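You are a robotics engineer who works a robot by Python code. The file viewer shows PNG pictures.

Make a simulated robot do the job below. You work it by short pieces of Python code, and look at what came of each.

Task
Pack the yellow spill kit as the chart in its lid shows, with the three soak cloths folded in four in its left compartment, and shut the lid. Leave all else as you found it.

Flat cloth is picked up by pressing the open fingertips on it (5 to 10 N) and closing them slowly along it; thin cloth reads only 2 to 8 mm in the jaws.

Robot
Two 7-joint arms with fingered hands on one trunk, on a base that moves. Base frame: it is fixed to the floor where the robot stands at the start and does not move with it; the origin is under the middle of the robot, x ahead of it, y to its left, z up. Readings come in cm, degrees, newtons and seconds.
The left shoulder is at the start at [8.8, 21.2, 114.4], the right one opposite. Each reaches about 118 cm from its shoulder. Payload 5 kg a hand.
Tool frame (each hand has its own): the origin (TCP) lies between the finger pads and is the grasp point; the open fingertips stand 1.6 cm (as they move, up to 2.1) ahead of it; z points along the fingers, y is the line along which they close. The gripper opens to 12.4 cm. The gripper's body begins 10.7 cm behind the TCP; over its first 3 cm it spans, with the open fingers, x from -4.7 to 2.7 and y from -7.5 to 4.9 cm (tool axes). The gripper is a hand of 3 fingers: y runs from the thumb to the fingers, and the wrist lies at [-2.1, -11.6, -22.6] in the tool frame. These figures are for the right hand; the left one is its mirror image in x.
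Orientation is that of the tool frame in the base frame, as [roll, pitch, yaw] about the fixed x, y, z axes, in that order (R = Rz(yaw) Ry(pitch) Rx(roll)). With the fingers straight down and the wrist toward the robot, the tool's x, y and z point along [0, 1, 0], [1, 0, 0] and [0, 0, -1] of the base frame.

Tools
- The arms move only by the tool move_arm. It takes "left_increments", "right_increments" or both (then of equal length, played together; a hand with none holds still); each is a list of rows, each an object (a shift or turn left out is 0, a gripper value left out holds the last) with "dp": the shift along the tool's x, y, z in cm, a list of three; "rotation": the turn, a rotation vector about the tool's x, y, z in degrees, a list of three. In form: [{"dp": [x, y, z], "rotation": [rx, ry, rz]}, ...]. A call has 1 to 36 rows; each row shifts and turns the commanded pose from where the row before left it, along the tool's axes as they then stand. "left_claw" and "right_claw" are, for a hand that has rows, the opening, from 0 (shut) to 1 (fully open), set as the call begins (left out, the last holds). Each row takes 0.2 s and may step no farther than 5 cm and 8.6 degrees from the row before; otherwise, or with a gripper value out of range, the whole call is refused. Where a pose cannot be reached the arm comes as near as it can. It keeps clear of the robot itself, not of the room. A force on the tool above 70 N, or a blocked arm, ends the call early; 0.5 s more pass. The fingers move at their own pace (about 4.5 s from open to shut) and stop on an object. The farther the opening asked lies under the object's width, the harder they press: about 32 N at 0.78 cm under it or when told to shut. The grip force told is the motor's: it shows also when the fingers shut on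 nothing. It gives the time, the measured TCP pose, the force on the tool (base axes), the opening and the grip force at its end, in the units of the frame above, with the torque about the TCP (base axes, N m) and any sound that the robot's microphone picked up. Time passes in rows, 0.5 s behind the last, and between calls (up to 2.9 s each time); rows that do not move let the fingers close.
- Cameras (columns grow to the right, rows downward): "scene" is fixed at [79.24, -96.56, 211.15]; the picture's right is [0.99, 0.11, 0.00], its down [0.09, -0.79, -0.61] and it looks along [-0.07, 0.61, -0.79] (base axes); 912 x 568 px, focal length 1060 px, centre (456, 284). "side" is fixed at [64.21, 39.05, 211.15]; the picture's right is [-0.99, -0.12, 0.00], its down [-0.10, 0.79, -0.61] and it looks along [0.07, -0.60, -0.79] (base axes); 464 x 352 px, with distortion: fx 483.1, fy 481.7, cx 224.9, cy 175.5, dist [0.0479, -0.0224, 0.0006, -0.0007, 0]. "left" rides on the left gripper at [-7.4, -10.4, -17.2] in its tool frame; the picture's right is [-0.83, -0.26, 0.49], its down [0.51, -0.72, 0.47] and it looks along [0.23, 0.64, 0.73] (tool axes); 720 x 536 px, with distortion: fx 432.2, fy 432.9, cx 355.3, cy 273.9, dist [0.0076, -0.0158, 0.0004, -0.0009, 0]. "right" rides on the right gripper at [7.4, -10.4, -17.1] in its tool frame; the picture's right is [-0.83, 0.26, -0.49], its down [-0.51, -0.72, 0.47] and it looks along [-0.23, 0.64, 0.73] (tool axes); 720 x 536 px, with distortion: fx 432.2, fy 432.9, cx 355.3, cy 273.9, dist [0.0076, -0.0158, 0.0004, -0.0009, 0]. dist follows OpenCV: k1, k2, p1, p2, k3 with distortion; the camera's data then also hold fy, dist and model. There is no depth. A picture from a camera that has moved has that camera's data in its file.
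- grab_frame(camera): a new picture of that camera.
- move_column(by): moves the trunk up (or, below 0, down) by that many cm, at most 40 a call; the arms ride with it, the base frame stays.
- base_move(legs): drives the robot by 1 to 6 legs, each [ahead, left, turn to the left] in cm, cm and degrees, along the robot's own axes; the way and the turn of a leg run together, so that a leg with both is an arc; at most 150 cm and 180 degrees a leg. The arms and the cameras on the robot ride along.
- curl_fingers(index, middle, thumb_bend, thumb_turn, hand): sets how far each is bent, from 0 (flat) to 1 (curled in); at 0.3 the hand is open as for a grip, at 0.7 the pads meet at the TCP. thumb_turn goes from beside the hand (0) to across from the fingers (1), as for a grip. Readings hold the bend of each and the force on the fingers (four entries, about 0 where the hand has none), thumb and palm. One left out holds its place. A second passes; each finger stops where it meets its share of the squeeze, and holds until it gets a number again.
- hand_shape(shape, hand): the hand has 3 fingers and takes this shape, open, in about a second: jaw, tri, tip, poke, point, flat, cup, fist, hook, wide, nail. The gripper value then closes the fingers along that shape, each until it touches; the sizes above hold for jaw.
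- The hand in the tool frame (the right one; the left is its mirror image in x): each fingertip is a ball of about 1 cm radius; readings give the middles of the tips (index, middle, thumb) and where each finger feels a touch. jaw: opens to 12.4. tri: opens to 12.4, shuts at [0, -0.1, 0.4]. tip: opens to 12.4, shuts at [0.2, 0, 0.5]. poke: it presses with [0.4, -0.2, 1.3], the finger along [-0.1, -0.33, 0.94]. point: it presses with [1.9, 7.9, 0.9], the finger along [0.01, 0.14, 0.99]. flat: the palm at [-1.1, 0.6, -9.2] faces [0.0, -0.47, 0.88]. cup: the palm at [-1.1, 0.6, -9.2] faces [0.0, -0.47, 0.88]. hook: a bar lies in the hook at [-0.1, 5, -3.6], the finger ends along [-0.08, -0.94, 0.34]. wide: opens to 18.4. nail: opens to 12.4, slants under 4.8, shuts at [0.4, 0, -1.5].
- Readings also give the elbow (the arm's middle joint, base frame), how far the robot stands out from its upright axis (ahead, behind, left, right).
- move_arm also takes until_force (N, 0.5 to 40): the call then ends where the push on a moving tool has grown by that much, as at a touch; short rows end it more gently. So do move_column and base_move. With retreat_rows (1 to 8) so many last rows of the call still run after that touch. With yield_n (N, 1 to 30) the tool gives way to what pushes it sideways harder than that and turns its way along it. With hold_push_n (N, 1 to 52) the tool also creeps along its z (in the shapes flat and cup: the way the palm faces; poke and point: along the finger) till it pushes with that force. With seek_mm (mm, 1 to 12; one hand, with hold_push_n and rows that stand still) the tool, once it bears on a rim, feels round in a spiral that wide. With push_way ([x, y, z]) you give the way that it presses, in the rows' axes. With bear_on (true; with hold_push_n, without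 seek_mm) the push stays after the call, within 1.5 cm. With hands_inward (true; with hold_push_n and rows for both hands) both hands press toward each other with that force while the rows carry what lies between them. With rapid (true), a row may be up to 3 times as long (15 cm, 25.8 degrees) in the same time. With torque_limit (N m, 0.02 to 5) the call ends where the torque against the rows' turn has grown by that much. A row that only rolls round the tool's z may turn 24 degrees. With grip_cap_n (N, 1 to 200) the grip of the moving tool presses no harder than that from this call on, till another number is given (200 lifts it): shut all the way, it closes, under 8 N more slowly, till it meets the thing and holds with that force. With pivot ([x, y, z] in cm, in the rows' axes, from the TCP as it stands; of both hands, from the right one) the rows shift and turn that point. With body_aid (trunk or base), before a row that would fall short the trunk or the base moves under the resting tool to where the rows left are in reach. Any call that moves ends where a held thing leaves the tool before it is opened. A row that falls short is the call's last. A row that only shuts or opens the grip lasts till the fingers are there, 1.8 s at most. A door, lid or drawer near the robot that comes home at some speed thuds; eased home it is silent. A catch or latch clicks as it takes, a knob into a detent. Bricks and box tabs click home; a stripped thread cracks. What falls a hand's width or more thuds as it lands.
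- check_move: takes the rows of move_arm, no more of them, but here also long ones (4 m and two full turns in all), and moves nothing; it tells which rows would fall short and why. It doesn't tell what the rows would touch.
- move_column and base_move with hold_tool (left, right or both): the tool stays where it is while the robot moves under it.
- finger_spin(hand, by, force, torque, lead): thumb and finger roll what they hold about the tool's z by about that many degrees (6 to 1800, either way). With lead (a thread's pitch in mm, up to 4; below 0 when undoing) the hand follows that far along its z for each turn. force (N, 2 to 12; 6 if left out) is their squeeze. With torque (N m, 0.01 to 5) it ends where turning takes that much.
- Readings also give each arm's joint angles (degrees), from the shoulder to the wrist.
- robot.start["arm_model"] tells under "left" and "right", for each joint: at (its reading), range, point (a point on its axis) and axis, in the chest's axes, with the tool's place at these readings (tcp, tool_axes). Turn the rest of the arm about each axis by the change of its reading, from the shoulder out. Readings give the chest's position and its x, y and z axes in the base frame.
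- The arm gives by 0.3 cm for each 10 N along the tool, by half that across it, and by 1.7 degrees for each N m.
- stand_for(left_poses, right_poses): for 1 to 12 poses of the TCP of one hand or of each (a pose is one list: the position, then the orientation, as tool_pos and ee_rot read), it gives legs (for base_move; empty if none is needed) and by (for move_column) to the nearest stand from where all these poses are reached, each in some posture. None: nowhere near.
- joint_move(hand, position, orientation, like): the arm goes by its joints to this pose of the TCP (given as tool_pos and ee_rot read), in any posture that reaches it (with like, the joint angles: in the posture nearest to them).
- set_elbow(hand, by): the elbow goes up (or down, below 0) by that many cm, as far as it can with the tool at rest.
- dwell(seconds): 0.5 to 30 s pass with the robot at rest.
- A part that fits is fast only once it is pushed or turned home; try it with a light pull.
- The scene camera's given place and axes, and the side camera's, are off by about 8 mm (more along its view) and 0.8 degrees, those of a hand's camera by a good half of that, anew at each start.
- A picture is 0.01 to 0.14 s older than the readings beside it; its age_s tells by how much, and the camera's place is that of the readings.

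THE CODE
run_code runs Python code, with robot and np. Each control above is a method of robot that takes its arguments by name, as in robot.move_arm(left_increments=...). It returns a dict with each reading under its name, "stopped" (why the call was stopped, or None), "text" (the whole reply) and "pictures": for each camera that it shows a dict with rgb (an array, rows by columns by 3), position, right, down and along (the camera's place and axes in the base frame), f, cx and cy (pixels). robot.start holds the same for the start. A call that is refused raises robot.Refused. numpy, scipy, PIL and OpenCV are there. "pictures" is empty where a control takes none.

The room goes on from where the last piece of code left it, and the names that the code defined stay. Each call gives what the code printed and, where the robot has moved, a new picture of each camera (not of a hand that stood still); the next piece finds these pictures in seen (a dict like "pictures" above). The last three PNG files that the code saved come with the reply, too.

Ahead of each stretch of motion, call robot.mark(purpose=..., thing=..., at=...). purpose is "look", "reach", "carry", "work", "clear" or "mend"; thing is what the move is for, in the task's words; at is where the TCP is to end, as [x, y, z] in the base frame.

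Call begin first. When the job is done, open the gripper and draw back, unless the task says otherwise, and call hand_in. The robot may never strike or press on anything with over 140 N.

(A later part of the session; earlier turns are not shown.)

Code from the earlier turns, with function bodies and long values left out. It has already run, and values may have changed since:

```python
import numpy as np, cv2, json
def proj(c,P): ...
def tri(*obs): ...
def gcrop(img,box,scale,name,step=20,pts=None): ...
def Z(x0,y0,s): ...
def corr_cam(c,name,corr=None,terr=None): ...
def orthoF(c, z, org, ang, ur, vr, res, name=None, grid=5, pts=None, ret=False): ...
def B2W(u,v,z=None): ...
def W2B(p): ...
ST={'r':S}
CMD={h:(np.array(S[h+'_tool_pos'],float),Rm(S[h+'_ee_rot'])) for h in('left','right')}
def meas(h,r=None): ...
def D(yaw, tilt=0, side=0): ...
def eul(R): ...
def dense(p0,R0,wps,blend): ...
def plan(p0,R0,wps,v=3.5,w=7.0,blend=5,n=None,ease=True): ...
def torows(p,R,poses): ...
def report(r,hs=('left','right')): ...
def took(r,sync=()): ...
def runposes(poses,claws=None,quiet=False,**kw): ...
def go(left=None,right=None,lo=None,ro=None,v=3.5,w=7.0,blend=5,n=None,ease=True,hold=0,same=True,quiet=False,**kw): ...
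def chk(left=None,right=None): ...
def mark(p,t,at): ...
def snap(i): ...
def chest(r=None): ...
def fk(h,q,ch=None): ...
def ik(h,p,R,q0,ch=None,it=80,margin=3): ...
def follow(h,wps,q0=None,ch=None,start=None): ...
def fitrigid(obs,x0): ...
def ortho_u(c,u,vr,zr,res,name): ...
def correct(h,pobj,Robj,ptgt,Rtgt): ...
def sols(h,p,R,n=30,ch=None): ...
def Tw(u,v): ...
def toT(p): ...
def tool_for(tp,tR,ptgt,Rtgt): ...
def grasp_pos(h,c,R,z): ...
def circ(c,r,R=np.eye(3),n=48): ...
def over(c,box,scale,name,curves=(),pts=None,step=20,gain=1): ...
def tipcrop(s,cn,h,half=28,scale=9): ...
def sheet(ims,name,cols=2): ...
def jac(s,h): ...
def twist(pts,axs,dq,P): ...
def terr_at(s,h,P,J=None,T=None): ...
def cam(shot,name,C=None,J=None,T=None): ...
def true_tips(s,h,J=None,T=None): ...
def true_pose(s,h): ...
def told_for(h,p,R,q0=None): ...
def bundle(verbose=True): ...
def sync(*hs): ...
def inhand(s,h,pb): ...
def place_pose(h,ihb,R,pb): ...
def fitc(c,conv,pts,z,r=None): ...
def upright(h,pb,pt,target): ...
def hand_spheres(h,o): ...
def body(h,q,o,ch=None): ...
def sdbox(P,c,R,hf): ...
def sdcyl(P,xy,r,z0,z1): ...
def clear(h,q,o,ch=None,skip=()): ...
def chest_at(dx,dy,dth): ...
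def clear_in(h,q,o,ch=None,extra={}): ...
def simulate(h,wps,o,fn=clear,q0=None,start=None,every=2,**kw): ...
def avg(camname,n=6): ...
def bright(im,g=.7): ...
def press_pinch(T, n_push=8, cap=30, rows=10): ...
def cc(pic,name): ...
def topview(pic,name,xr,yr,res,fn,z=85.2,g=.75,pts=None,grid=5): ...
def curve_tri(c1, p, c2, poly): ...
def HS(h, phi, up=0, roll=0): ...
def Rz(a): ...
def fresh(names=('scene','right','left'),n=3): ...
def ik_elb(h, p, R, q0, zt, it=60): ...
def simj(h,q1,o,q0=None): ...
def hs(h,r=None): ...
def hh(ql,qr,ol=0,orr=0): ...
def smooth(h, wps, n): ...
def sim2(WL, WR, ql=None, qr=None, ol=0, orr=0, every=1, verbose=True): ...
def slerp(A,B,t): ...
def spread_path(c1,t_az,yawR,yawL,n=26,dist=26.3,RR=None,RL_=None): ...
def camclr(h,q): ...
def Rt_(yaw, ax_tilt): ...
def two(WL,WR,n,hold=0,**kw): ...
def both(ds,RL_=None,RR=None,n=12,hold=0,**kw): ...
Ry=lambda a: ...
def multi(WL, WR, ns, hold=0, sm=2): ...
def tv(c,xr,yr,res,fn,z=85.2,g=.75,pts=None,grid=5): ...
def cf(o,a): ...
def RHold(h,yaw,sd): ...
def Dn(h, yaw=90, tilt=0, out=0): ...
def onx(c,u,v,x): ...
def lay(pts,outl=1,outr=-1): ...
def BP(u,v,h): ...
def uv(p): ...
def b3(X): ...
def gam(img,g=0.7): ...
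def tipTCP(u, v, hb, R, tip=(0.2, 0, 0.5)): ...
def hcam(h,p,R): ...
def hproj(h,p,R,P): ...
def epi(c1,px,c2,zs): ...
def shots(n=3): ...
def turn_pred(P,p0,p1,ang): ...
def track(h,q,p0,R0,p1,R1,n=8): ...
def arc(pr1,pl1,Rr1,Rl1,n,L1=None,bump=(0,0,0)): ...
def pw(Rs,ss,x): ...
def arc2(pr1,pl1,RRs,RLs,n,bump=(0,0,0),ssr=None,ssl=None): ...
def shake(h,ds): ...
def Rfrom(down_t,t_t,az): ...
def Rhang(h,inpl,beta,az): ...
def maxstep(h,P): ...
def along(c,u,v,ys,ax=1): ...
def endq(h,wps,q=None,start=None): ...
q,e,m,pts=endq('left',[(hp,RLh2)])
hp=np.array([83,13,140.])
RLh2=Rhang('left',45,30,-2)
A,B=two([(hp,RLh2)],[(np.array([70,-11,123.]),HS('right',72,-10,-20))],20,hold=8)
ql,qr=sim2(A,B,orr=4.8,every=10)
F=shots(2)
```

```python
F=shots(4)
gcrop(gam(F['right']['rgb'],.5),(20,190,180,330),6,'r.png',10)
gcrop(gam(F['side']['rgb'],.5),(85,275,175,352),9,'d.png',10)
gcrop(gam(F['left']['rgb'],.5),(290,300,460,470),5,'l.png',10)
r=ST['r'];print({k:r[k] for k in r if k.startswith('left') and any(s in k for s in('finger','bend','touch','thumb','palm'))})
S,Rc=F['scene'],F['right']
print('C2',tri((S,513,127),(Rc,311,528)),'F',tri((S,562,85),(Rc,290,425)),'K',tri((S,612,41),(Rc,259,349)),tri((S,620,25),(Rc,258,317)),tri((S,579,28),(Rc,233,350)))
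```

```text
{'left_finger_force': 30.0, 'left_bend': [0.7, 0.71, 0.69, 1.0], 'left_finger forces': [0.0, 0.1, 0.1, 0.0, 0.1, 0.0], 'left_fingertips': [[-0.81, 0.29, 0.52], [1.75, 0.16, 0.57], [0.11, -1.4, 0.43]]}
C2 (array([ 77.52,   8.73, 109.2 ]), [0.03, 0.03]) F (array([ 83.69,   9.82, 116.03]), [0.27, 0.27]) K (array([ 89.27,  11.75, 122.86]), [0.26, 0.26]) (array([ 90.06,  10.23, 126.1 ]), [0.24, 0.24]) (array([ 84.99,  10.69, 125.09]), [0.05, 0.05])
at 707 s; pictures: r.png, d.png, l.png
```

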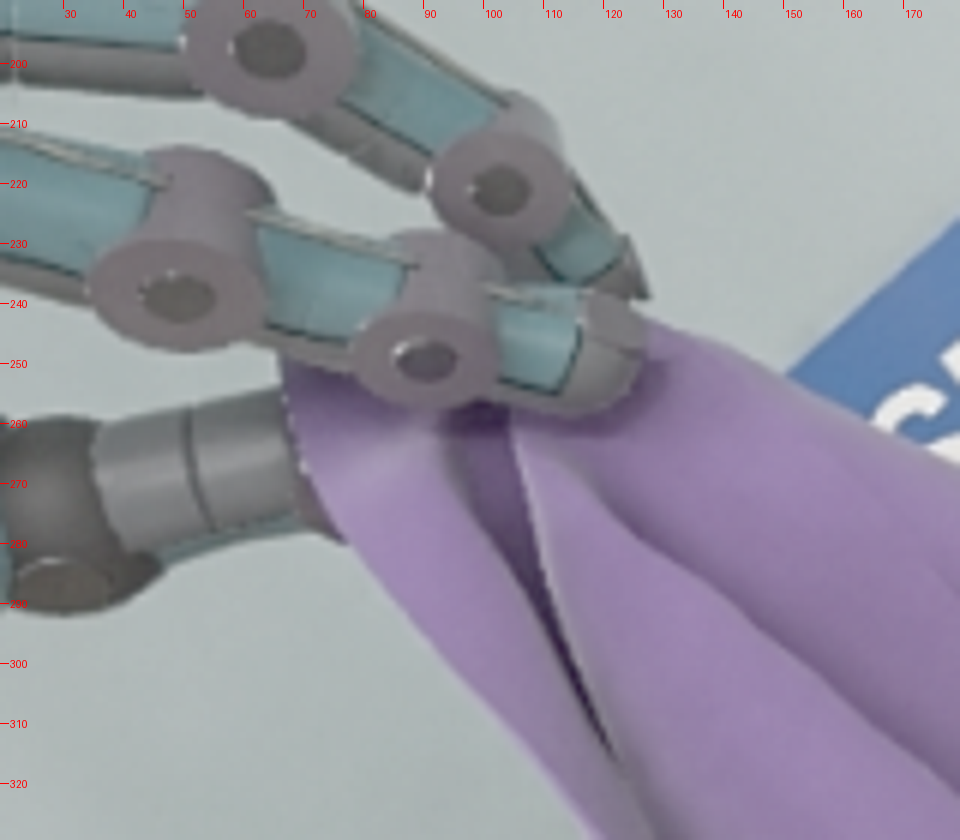

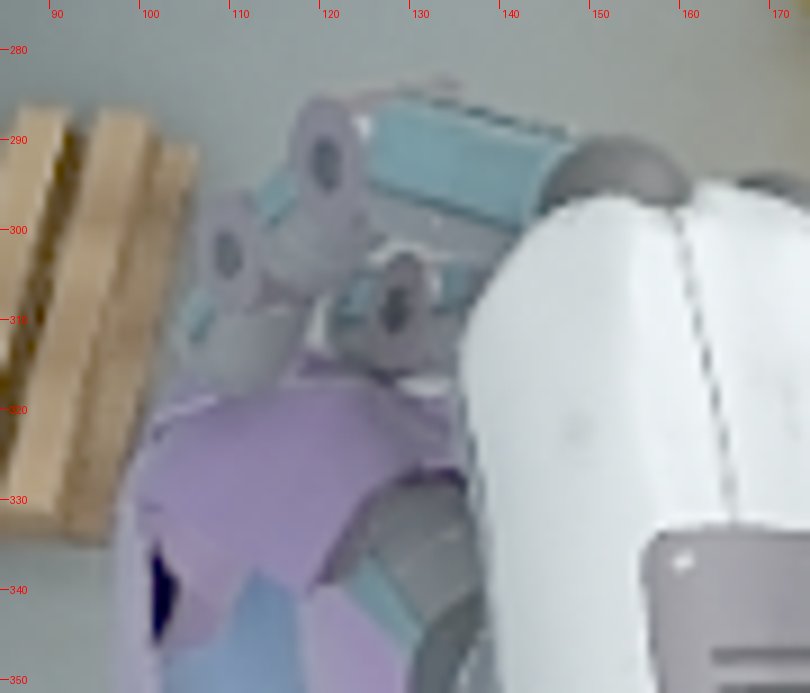

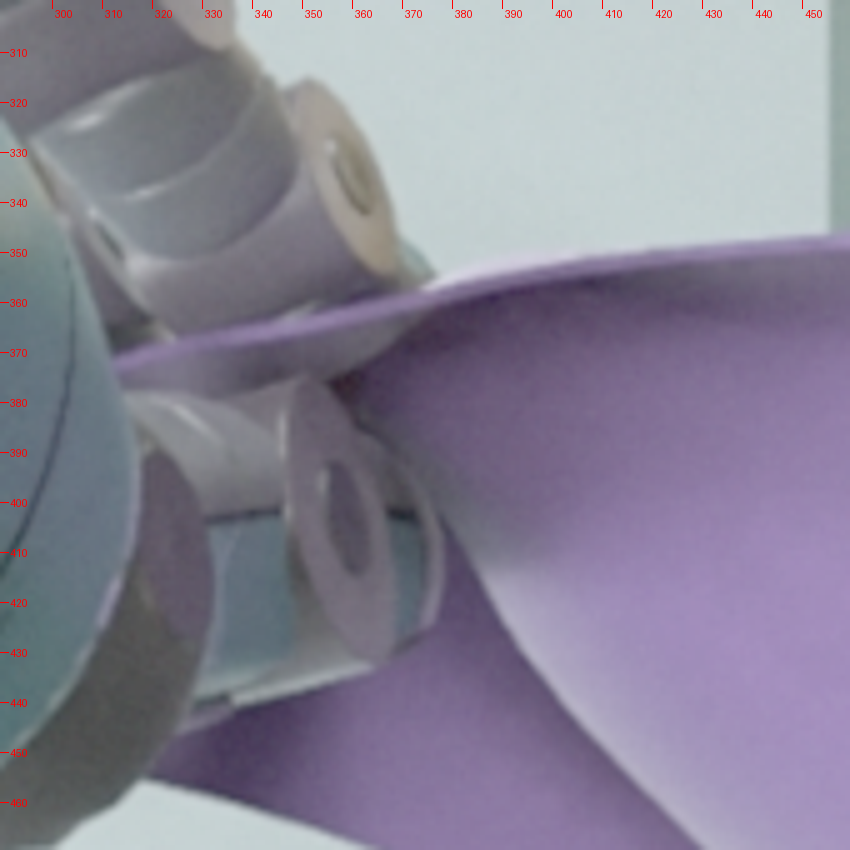

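```python
gcrop(gam(F['right']['rgb'],.55),(180,400,340,536),6,'r.png',10)
gcrop(gam(F['scene']['rgb'],.55),(490,30,580,140),8,'s.png',10)
le=[(311,528),(295,529),(280,524),(260,510),(243,488),(200,455),(150,400),(120,335)]
for p in((508,118),(503,107),(501,97),(504,80),(510,60),(513,30)): print('long',p,curve_tri(S,p,Rc,le))
se=[(311,528),(311,505),(305,480),(298,450),(290,425)]
for p in((522,123),(530,119),(541,108),(552,96)): print('short',p,curve_tri(S,p,Rc,se))
```

```text
long (508, 118) (array([ 76.74,   9.39, 110.23]), 0.01)
long (503, 107) (array([ 75.98,   9.52, 112.06]), 0.01)
long (501, 97) (array([ 75.64,   9.66, 113.7 ]), 0.0)
long (504, 80) (array([ 75.93,  10.11, 116.28]), 0.03)
long (510, 60) (array([ 76.51,  11.83, 118.31]), 0.01)
long (513, 30) (array([ 76.69,  12.96, 122.29]), 0.05)
short (522, 123) (array([ 78.7 ,   8.22, 110.58]), 0.0)
short (530, 119) (array([ 79.74,   9.08, 110.6 ]), 0.01)
short (541, 108) (array([ 81.09,   8.81, 112.98]), 0.0)
short (552, 96) (array([ 82.38,   8.62, 115.42]), 0.01)
at 707 s; pictures: r.png, s.png
```

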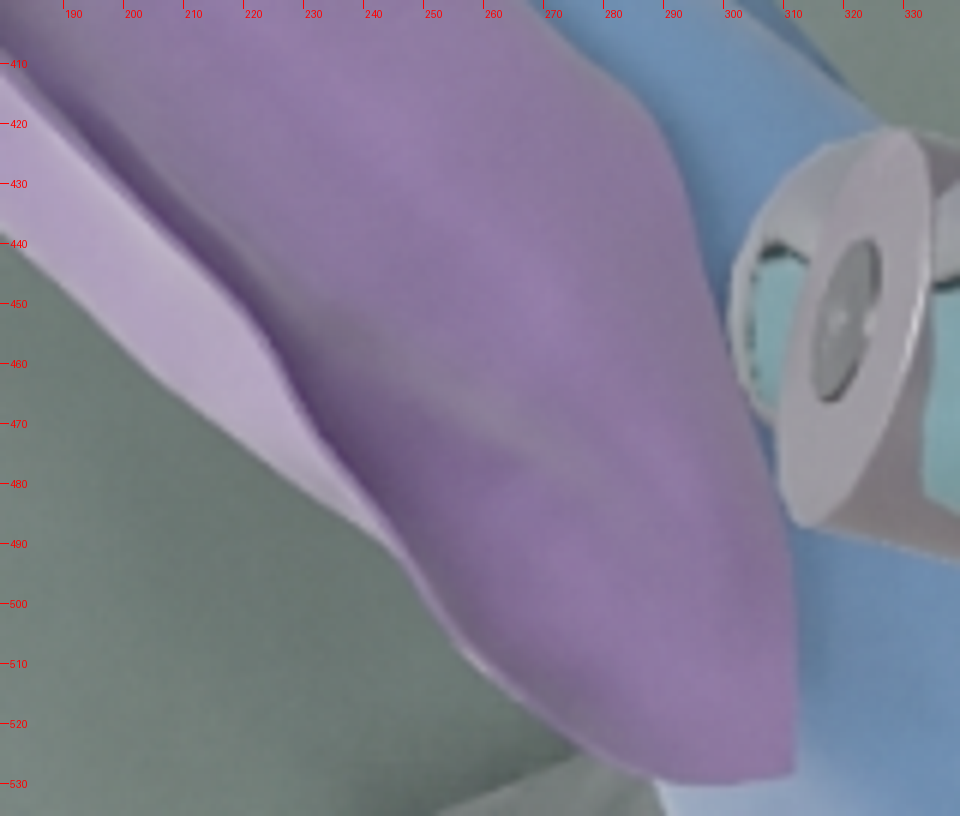

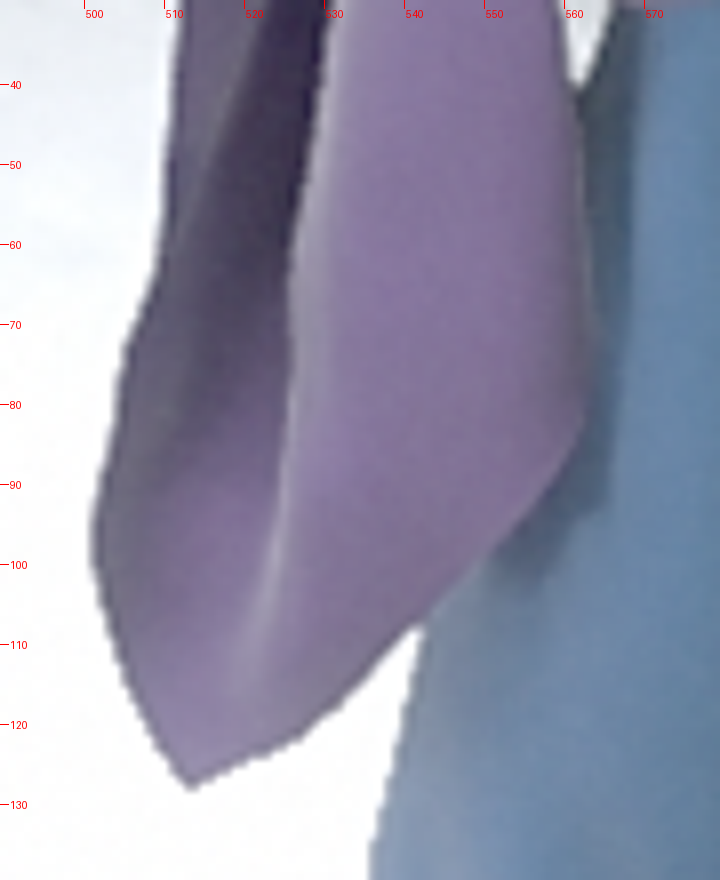

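```python
for hp,az in(([80,16,154.],55),([80,16,156.],45)):
    q,e,m,pts=endq('left',[(np.array(hp),Rhang('left',45,28,az))]);print('L',q.round(0),e,m,pts[3].round(0))
    g=np.array(hp)+[1.5,-7,-28]
    for phi,up in((az,30),(az,40),(az+12,30)):
        Rr=HS('right',phi,up);W=[(g-Rr[:,2]*10,Rr),(g,Rr)]
        qr,e,m,pts=endq('right',W);print('  R',phi,up,qr.round(0),e,m,pts[3].round(0),pts[5].round(0),{k:v for k,v in clear('right',qr,4).items() if v<8},hh(q,qr,0,4),proj(S,g-[0,0,4]))
        simulate('right',W,4.5)
```

```text
L [129.  43. -58. 110.  44. -88.  15.] 0.0 4.2 [ 47.  49. 138.]
  R 55 30 [ 44. -14. -20. 112. -18. -21. 117.] 0.0 9.6 [ 29. -10.  84.] [ 61.   1. 113.] {} 25.8 [[549.02  54.64]]
{'ik': (np.float64(-0.0), [70.0, -10.0, 123.0])} q [ 44. -14. -20. 112. -18. -21. 117.] elb [ 29. -10.  84.]
  R 55 40 [ 41. -20. -17. 107. -25.  -8. 124.] 0.0 8.6 [27. -6. 85.] [ 63.   3. 110.] {} 25.7 [[549.02  54.64]]
{'ik': (np.float64(-0.0), [70.0, -10.0, 123.0])} q [ 41. -20. -17. 107. -25.  -8. 124.] elb [27. -6. 85.]
  R 67 30 [ 49.  -2. -24. 111.   0. -21. 117.] 0.0 9.5 [ 34. -20.  85.] [ 64.  -3. 113.] {} 25.8 [[549.02  54.64]]
{'box': (5.0, [78.0, 1.0, 122.0]), 'ik': (np.float64(-0.0), [70.0, -10.0, 123.0])} q [ 49.  -2. -24. 111.   0. -21. 117.] elb [ 34. -20.  85.]
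L [129.  45. -55. 108.  53. -80.   8.] 0.0 4.2 [ 45.  51. 138.]
  R 45 30 [ 43. -20. -21. 112. -42. -24. 129.] 0.0 9.6 [28. -6. 86.] [ 60.   4. 115.] {} 25.7 [[550.17  42.2 ]]
{'ik': (np.float64(-0.0), [70.0, -10.0, 123.0])} q [ 43. -20. -21. 112. -42. -24. 129.] elb [28. -6. 86.]
  R 45 40 [ 43. -20. -21. 107. -74. -17. 166.] 0.0 8.6 [28. -6. 86.] [ 62.   6. 112.] {} 25.7 [[550.17  42.2 ]]
{'ik': (np.float64(-0.0), [70.0, -10.0, 123.0])} q [ 43. -20. -21. 107. -74. -17. 166.] elb [28. -6. 86.]
  R 57 30 [ 46. -12. -21. 113. -16. -24. 118.] 0.0 9.7 [ 31. -12.  85.] [ 62.  -0. 115.] {} 25.8 [[550.17  42.2 ]]
{'ik': (np.float64(-0.0), [70.0, -10.0, 123.0])} q [ 46. -12. -21. 113. -16. -24. 118.] elb [ 31. -12.  85.]
at 707 s; pictures: none, as the robot has not moved
```

```python
hp=np.array([81,15,156.]);RLh3=Rhang('left',45,30,62)
g=hp+[1.5,-7,-28];Rr=HS('right',70,27);pre=g-Rr[:,2]*12
A,B=two([(hp,RLh3)],[(pre,Rr)],22,hold=6)
ql,qr=sim2(A,B,orr=4.5,every=11);print(camclr('left',ql),maxstep('left',A),maxstep('right',B))
print(robot.check_move(left_increments=torows(*CMD['left'],A),right_increments=torows(*CMD['right'],B))['text'][:300])
```

```text
0 L [ 83.  13. 140.] [102.  52. -43. 102. 101. -49. -48.] [ 43.  55. 122.] R [ 70. -11. 123.] [ 55.  57. -29. 133.  25. -27. 111.] [ 28. -62. 105.] hh 26.9
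11 L [ 82.  14. 149.] [119.  49. -52. 112.  55. -67.   4.] [ 45.  53. 131.] R [ 75.  -6. 123.] [ 49.  34. -25. 126.  17. -23. 117.] [ 31. -49.  91.] hh 29.8
22 L [ 81.  15. 156.] [131.  38. -59. 106.  38. -94.  18.] [ 49.  46. 140.] R [ 79.  -2. 123.] [ 46.  16. -22. 118.  13. -19. 121.] [ 31. -36.  85.] hh 34.1
27 L [ 81.  15. 156.] [131.  38. -59. 106.  38. -94.  18.] [ 49.  46. 140.] R [ 79.  -2. 123.] [ 46.  16. -22. 118.  13. -19. 121.] [ 31. -36.  85.] hh 34.1
{'Rbox': (3.8, 21), 'ikL': (-0.0, 0), 'ikR': (-0.0, 0)}
6.3 (np.float64(1.22), np.float64(4.8)) (np.float64(0.94), np.float64(3.13))
every row is in reach
left fingertips at the last pose, as now bent (base frame): [[81.6, 14.5, 155.3], [81.6, 16.6, 156.8], [80.2, 15.9, 155.1]]
right fingertips at the last pose, as now bent (base frame): [[82.2, -3.2, 123.4], [82.6, -2.2, 121.4], [75.8, -0.5, 122.7]]
at 707 s; pictures: scene, side
```

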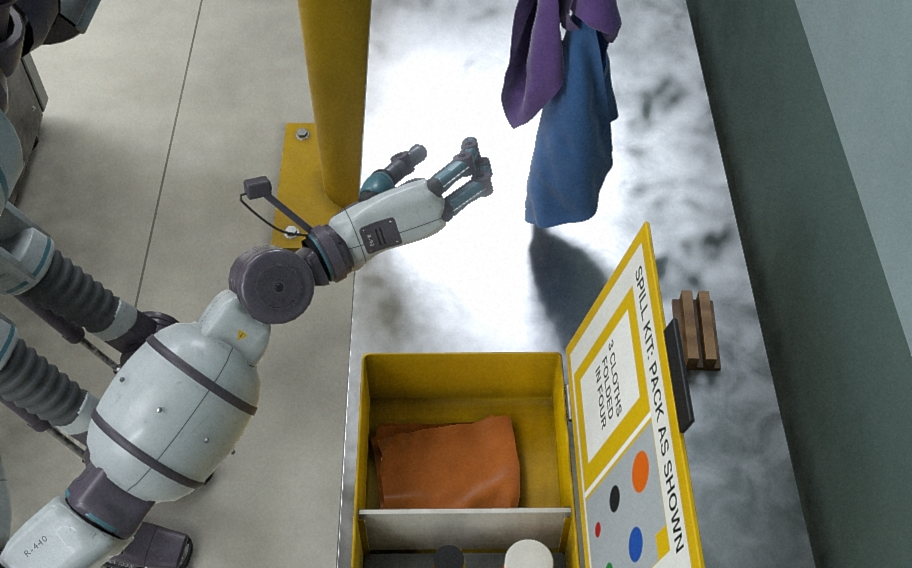

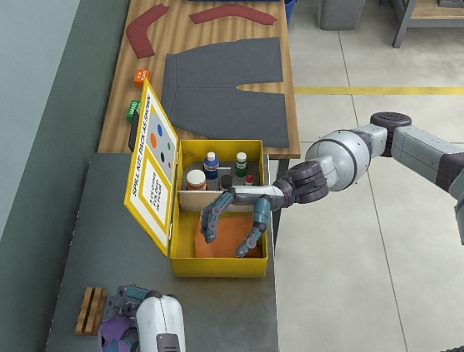

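```python
hp=np.array([80,16,157.5]);g=hp+[1.5,-7,-28];Rr=HS('right',69,22);pre=g-HS('right',69,27)[:,2]*11.5
A,B=two([(hp,RLh3)],[(pre,Rr)],20,hold=8)
ql,qr=sim2(A,B,orr=4.5,every=30)
mark('reach','purple soak cloth',g)
r=runposes({'left':A,'right':B})
F=shots(2);F=shots(2)
gcrop(gam(F['right']['rgb'],.55),(100,250,400,536),3,'r.png',20)
gcrop(gam(F['scene']['rgb'],.6),(480,0,640,130),6,'s.png',10)
```

```text
0 L [ 83.  13. 140.] [102.  52. -43. 102. 101. -50. -48.] [ 43.  55. 122.] R [ 70. -11. 123.] [ 55.  57. -29. 133.  25. -27. 111.] [ 28. -62. 105.] hh 26.9
27 L [ 80.  16. 158.] [132.  39. -59. 106.  40. -94.  18.] [ 48.  47. 141.] R [ 78.  -1. 124.] [ 48.  17. -24. 122.  10. -27. 122.] [ 33. -36.  86.] hh 33.9
{'Rbox': (6.1, 19), 'ikL': (-0.0, 0), 'ikR': (-0.0, 0)}
left pos [ 80.05  16.11 157.45] rot [141.  -37.6  87.8] F [ 1.1  0.6 -1.6] T [-0.02 -0.09 -0.1 ] open 0.0 grip 29.8 elb [ 48.  47. 140.] q [131.  39. -58. 106.  40. -94.  17.]
right pos [ 77.95  -0.58 124.15] rot [   0.   -68.3 -111. ] F [-4.5 -1.3  0.4] T [-0.16  0.43 -0.28] open 4.7 grip 0.0 elb [ 32. -36.  86.] q [ 48.  18. -24. 122.  11. -27. 121.]
  | left joints allow a turn about the tool's z of: [160.0, -50.0] | right joints allow a turn about the tool's z of: [120.0, -360.0]
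at 713 s; pictures: scene, right, left, side, r.png, s.png
```

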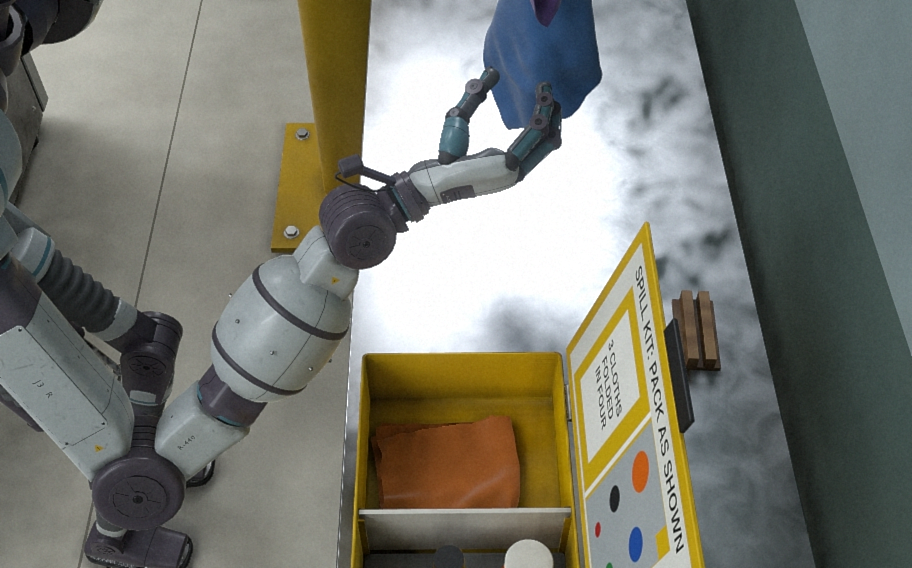

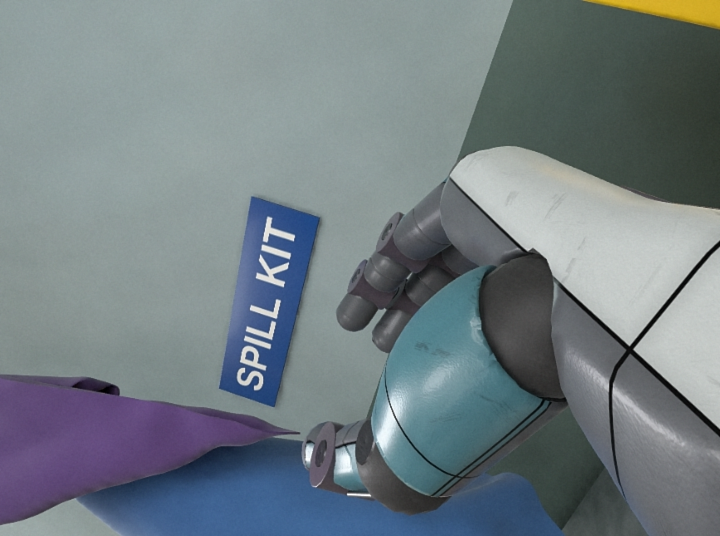

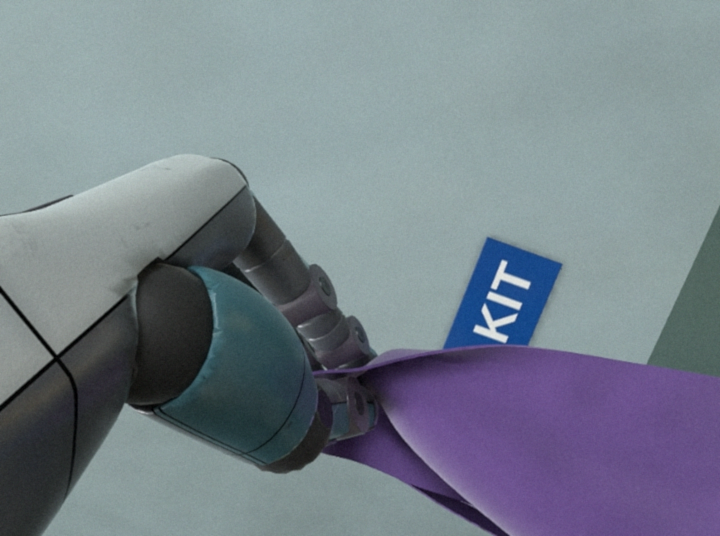

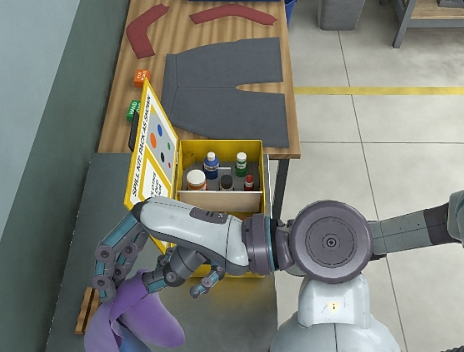

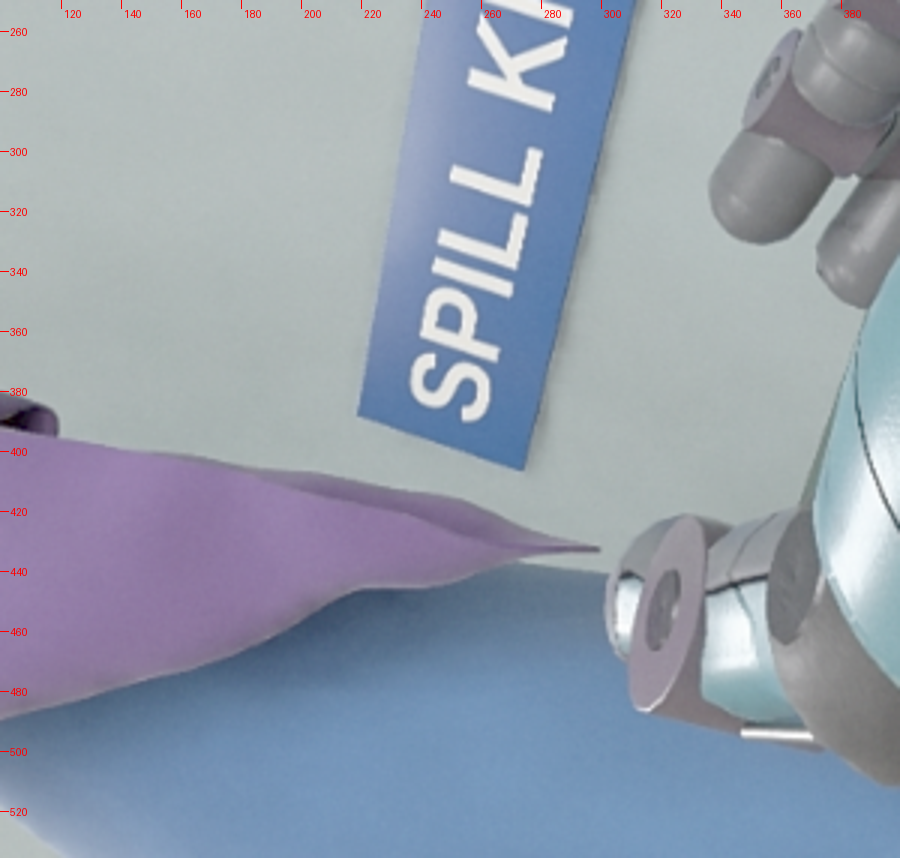

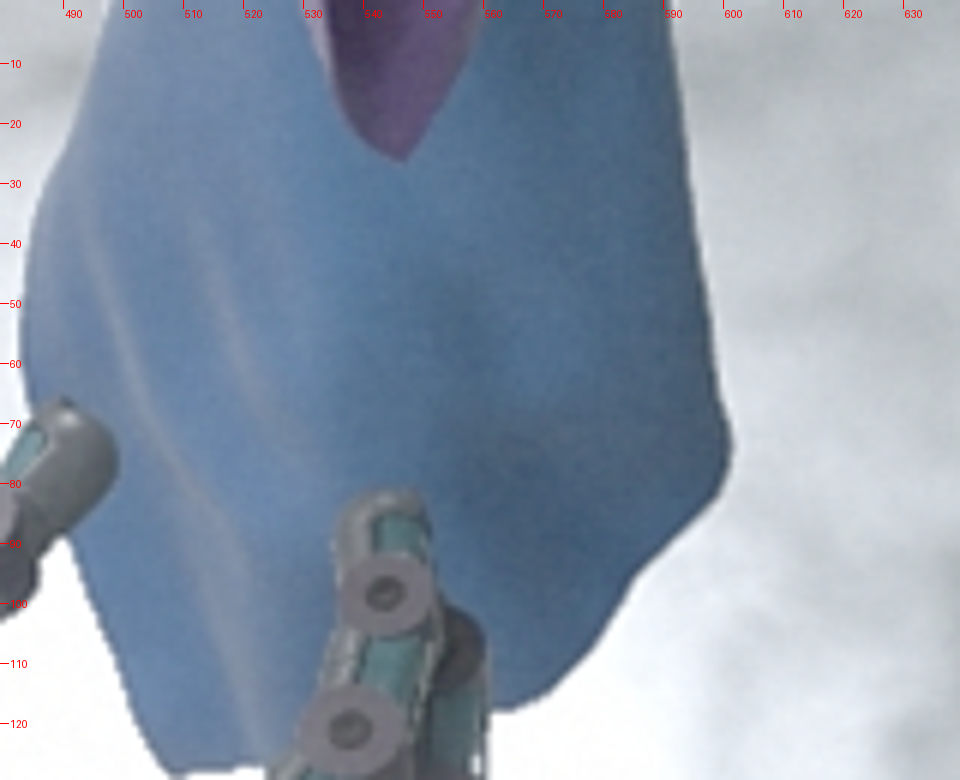

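```python
S,Rc,Sd=F['scene'],F['right'],F['side']
print('tip',tri((S,546,26),(Rc,299,432.5)),Rc['position'])
le=[(299,432.5),(270,432),(250,426),(235,420),(200,413),(160,404),(100,393)]
for p in((540,22),(536,14),(533,5),(531,0)): print('long',p,curve_tri(S,p,Rc,le))
se=[(299,432.5),(280,427),(262,420),(245,414),(215,409),(190,406)]
for p in((551,19),(556,9),(559,0)): print('short',p,curve_tri(S,p,Rc,se))
gcrop(gam(F['side']['rgb'],.55),(70,240,220,352),7,'d.png',10)
```

```text
tip (array([ 80.89,   8.61, 126.65]), [0.14, 0.14]) [ 62.29 -14.1  124.63]
long (540, 22) (array([ 80.01,   7.99, 127.84]), 0.01)
long (536, 14) (array([ 79.46,   7.54, 129.34]), 0.01)
long (533, 5) (array([ 79.02,   7.06, 131.01]), 0.0)
long (531, 0) (array([ 78.74,   6.88, 131.85]), 0.0)
short (551, 19) (array([ 81.34,   9.04, 127.57]), 0.0)
short (556, 9) (array([ 81.85,   9.65, 128.63]), 0.01)
short (559, 0) (array([ 82.11,   9.9 , 129.81]), 0.0)
at 713 s; pictures: d.png
```

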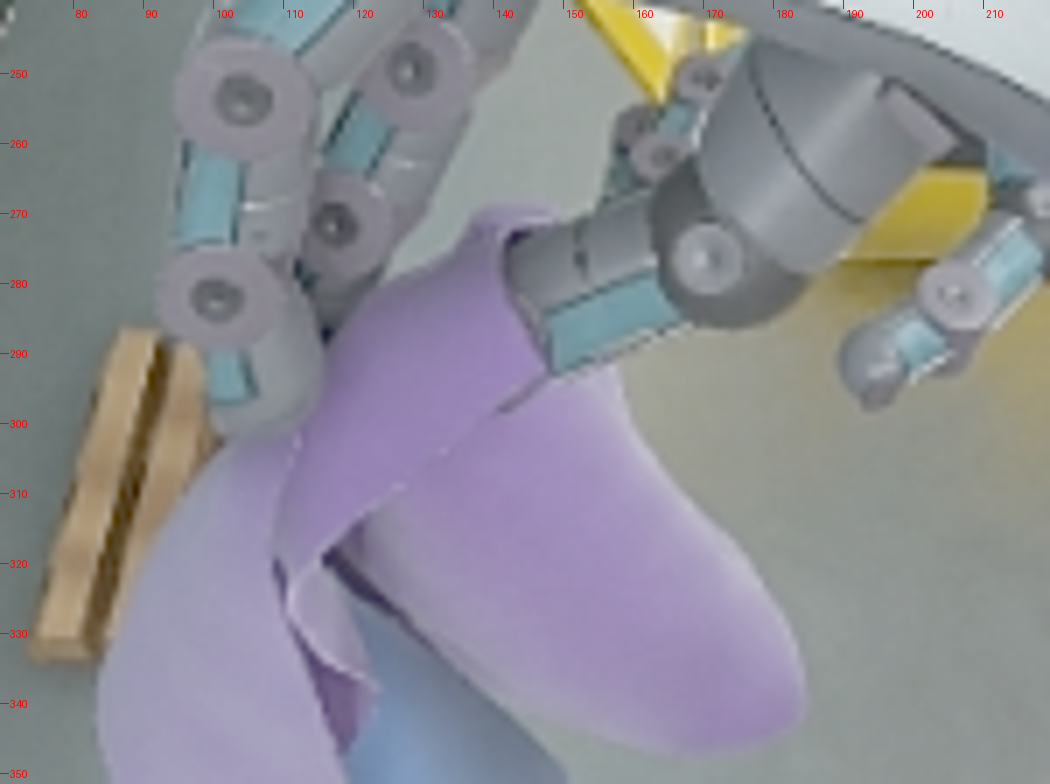

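```python
g=np.array([80.8,8.7,130.0])
for phi,up in((58,35),(62,38),(66,35)):
    Rr=HS('right',phi,up);W=[(g-Rr[:,2]*5.5-[0,0,.5],HS('right',phi+2,up-4)),(g,Rr)]
    print(phi,up,endq('right',W)[:3]);simulate('right',W,4)
    print(robot.check_move(right_increments=torows(*CMD['right'],plan(*CMD['right'],W,2,5,3)))['text'][:200])
```

```text
58 35 (array([ 45.84, -14.24, -19.89, 112.56, -14.42, -20.11, 117.94]), np.float64(0.0), np.float64(9.6))
{'ik': (np.float64(-0.0), [78.0, 2.0, 125.0])} q [ 46. -14. -20. 113. -14. -20. 118.] elb [ 31. -10.  85.]
every row is in reach
right fingertips at the last pose, as now bent (base frame): [[83.8, 6.8, 130.8], [84.5, 7.9, 128.9], [78.1, 10.8, 130.1]]
62 38 (array([ 46.52, -12.3 , -20.02, 111.21,  -8.96, -16.59, 118.58]), np.float64(0.0), np.float64(9.4))
{'ik': (np.float64(-0.0), [78.0, 2.0, 125.0])} q [ 47. -12. -20. 111.  -9. -17. 119.] elb [ 32. -12.  85.]
every row is in reach
right fingertips at the last pose, as now bent (base frame): [[83.9, 7.0, 130.8], [84.6, 8.2, 129.0], [78.0, 10.6, 130.1]]
66 35 (array([ 49.27,  -6.18, -22.23, 112.18,  -3.24, -20.17, 119.72]), np.float64(0.0), np.float64(9.6))
{'box': (5.6, [78.0, 2.0, 125.0]), 'ik': (np.float64(-0.0), [78.0, 2.0, 125.0])} q [ 49.  -6. -22. 112.  -3. -20. 120.] elb [ 34. -17.  85.]
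every row is in reach
right fingertips at the last pose, as now bent (base frame): [[84.0, 7.2, 130.8], [84.6, 8.4, 128.9], [77.9, 10.4, 130.1]]
at 713 s; pictures: scene, side
```

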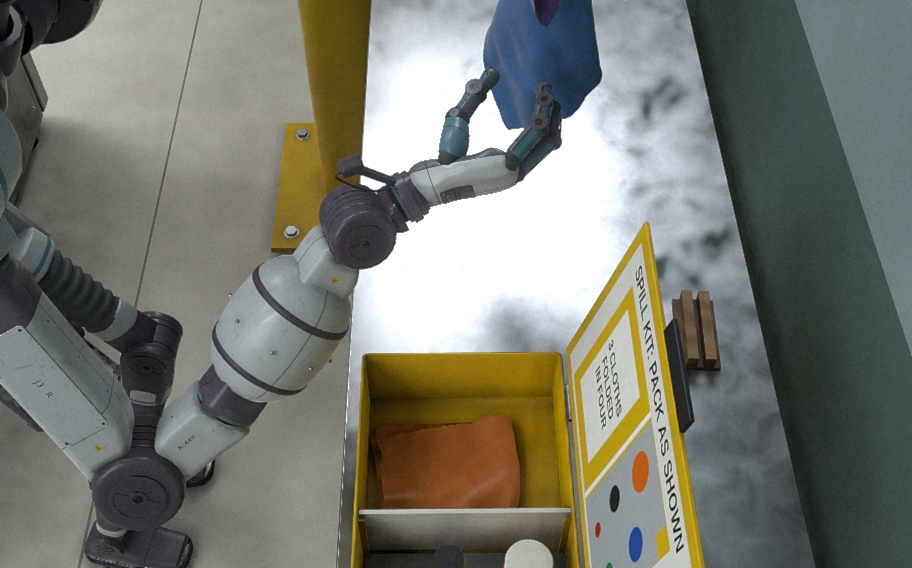

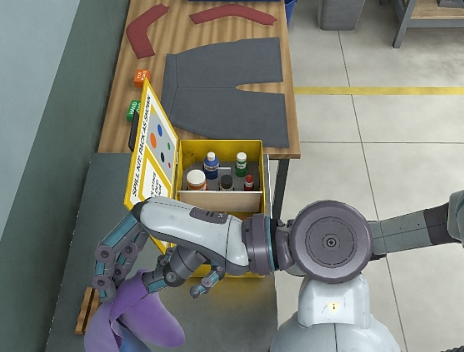

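```python
Rr=HS('right',60,38);W=[(g-Rr[:,2]*5.5-[0,0,.5],HS('right',62,34)),(g,Rr)]
mark('reach','purple soak cloth',g)
r=go(right=W,v=1.8,w=4,blend=3,hold=2)
F=shots(2)
gcrop(gam(F['right']['rgb'],.55),(160,220,460,536),3,'r.png',20)
gcrop(gam(F['scene']['rgb'],.6),(480,0,640,130),6,'s.png',10)
```

```text
right pos [ 80.93   8.6  129.9 ] rot [   0.1  -52.1 -120.3] F [-4.7 -1.3  0.8] T [-0.2   0.66 -0.11] open 4.7 grip 0.1 elb [ 33. -14.  85.] q [ 48.  -9. -23. 111. -27. -18. 138.]
  | right joints allow a turn about the tool's z of: [130.0, -20.0]
at 716 s; pictures: scene, right, side, r.png, s.png
```

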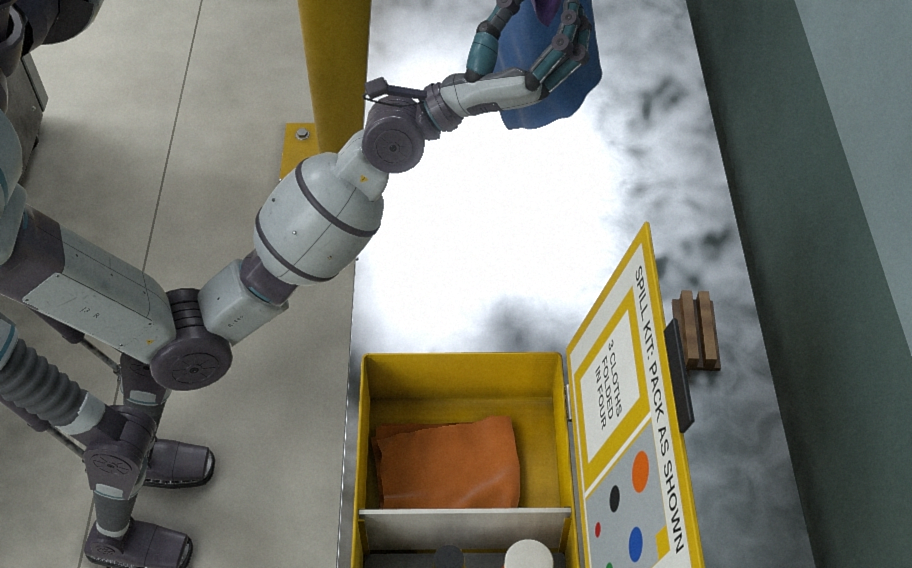

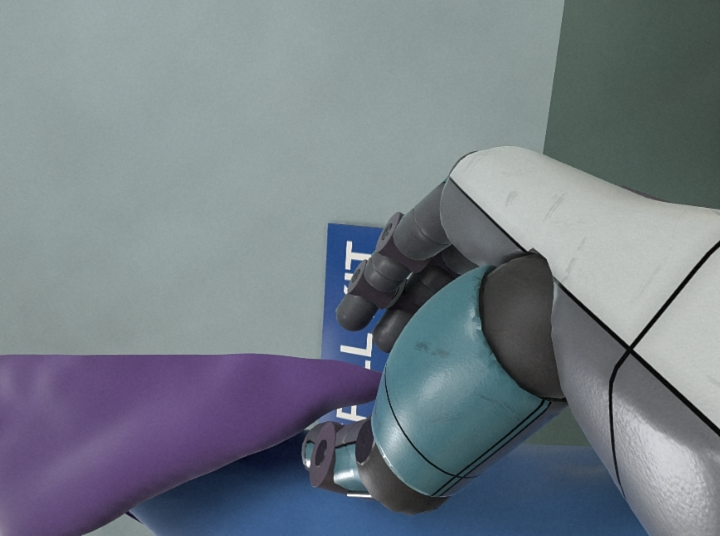

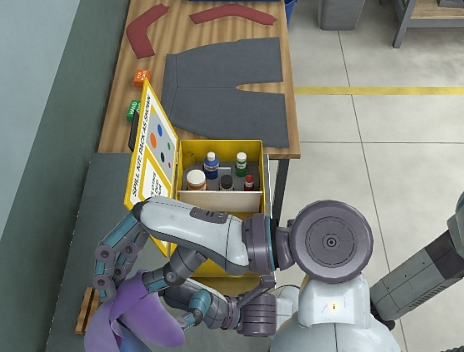

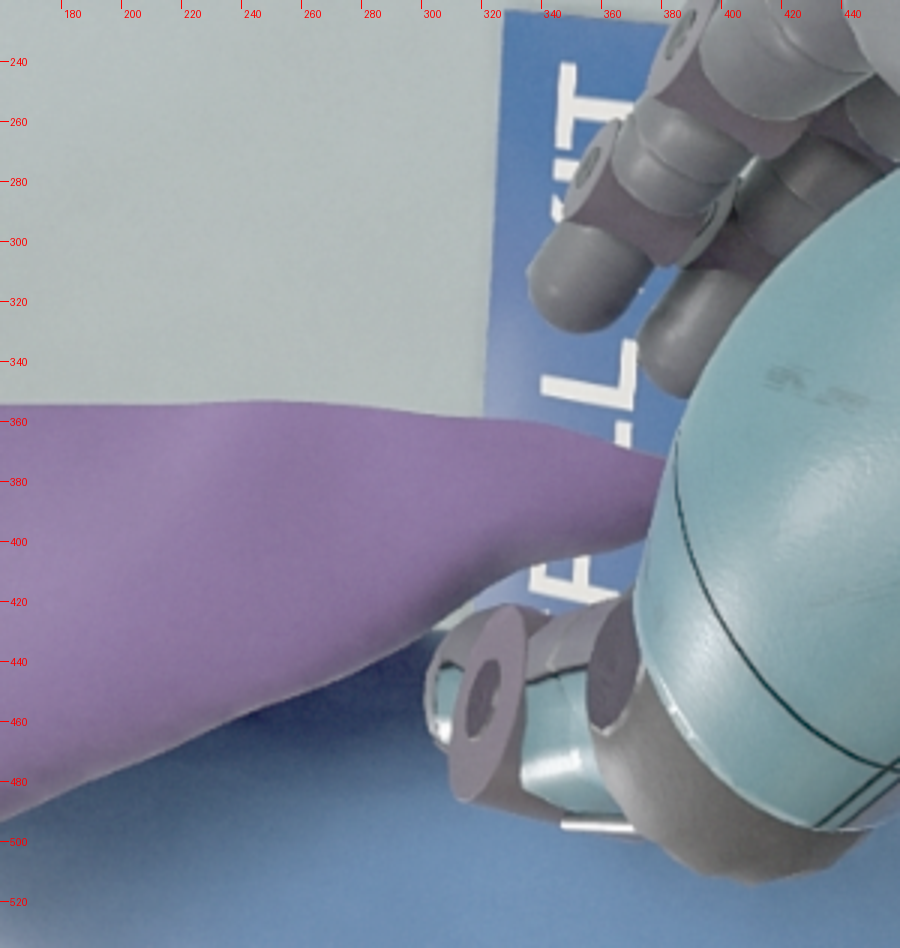

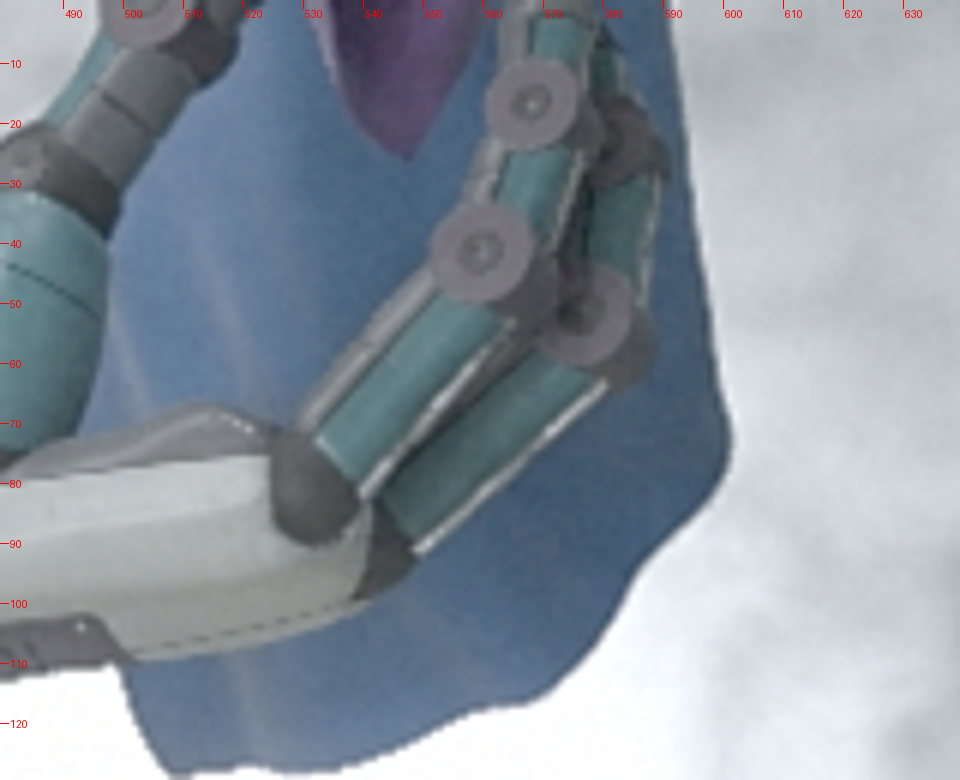

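```python
r=go(right=[],n=9,ro=0,grip_cap_n=30)
print(r['right_fingertips'],r['right_bend'])
F=shots(2)
gcrop(gam(F['right']['rgb'],.55),(160,220,460,536),3,'r.png',20)
```

```text
right pos [ 80.94   8.61 129.88] rot [   0.1  -52.1 -120.3] F [-4.8 -1.3  0.5] T [-0.2   0.63 -0.1 ] open 0.0 grip 30.0 elb [ 33. -15.  85.] q [ 48.  -9. -23. 111. -27. -18. 138.]
  | right joints allow a turn about the tool's z of: [130.0, -20.0]
[[0.9, 0.41, 0.52], [-1.54, -0.09, 0.27], [0.2, -1.0, 0.44]] [0.7, 0.72, 0.7, 1.0]
at 720 s; pictures: scene, right, side, r.png
```

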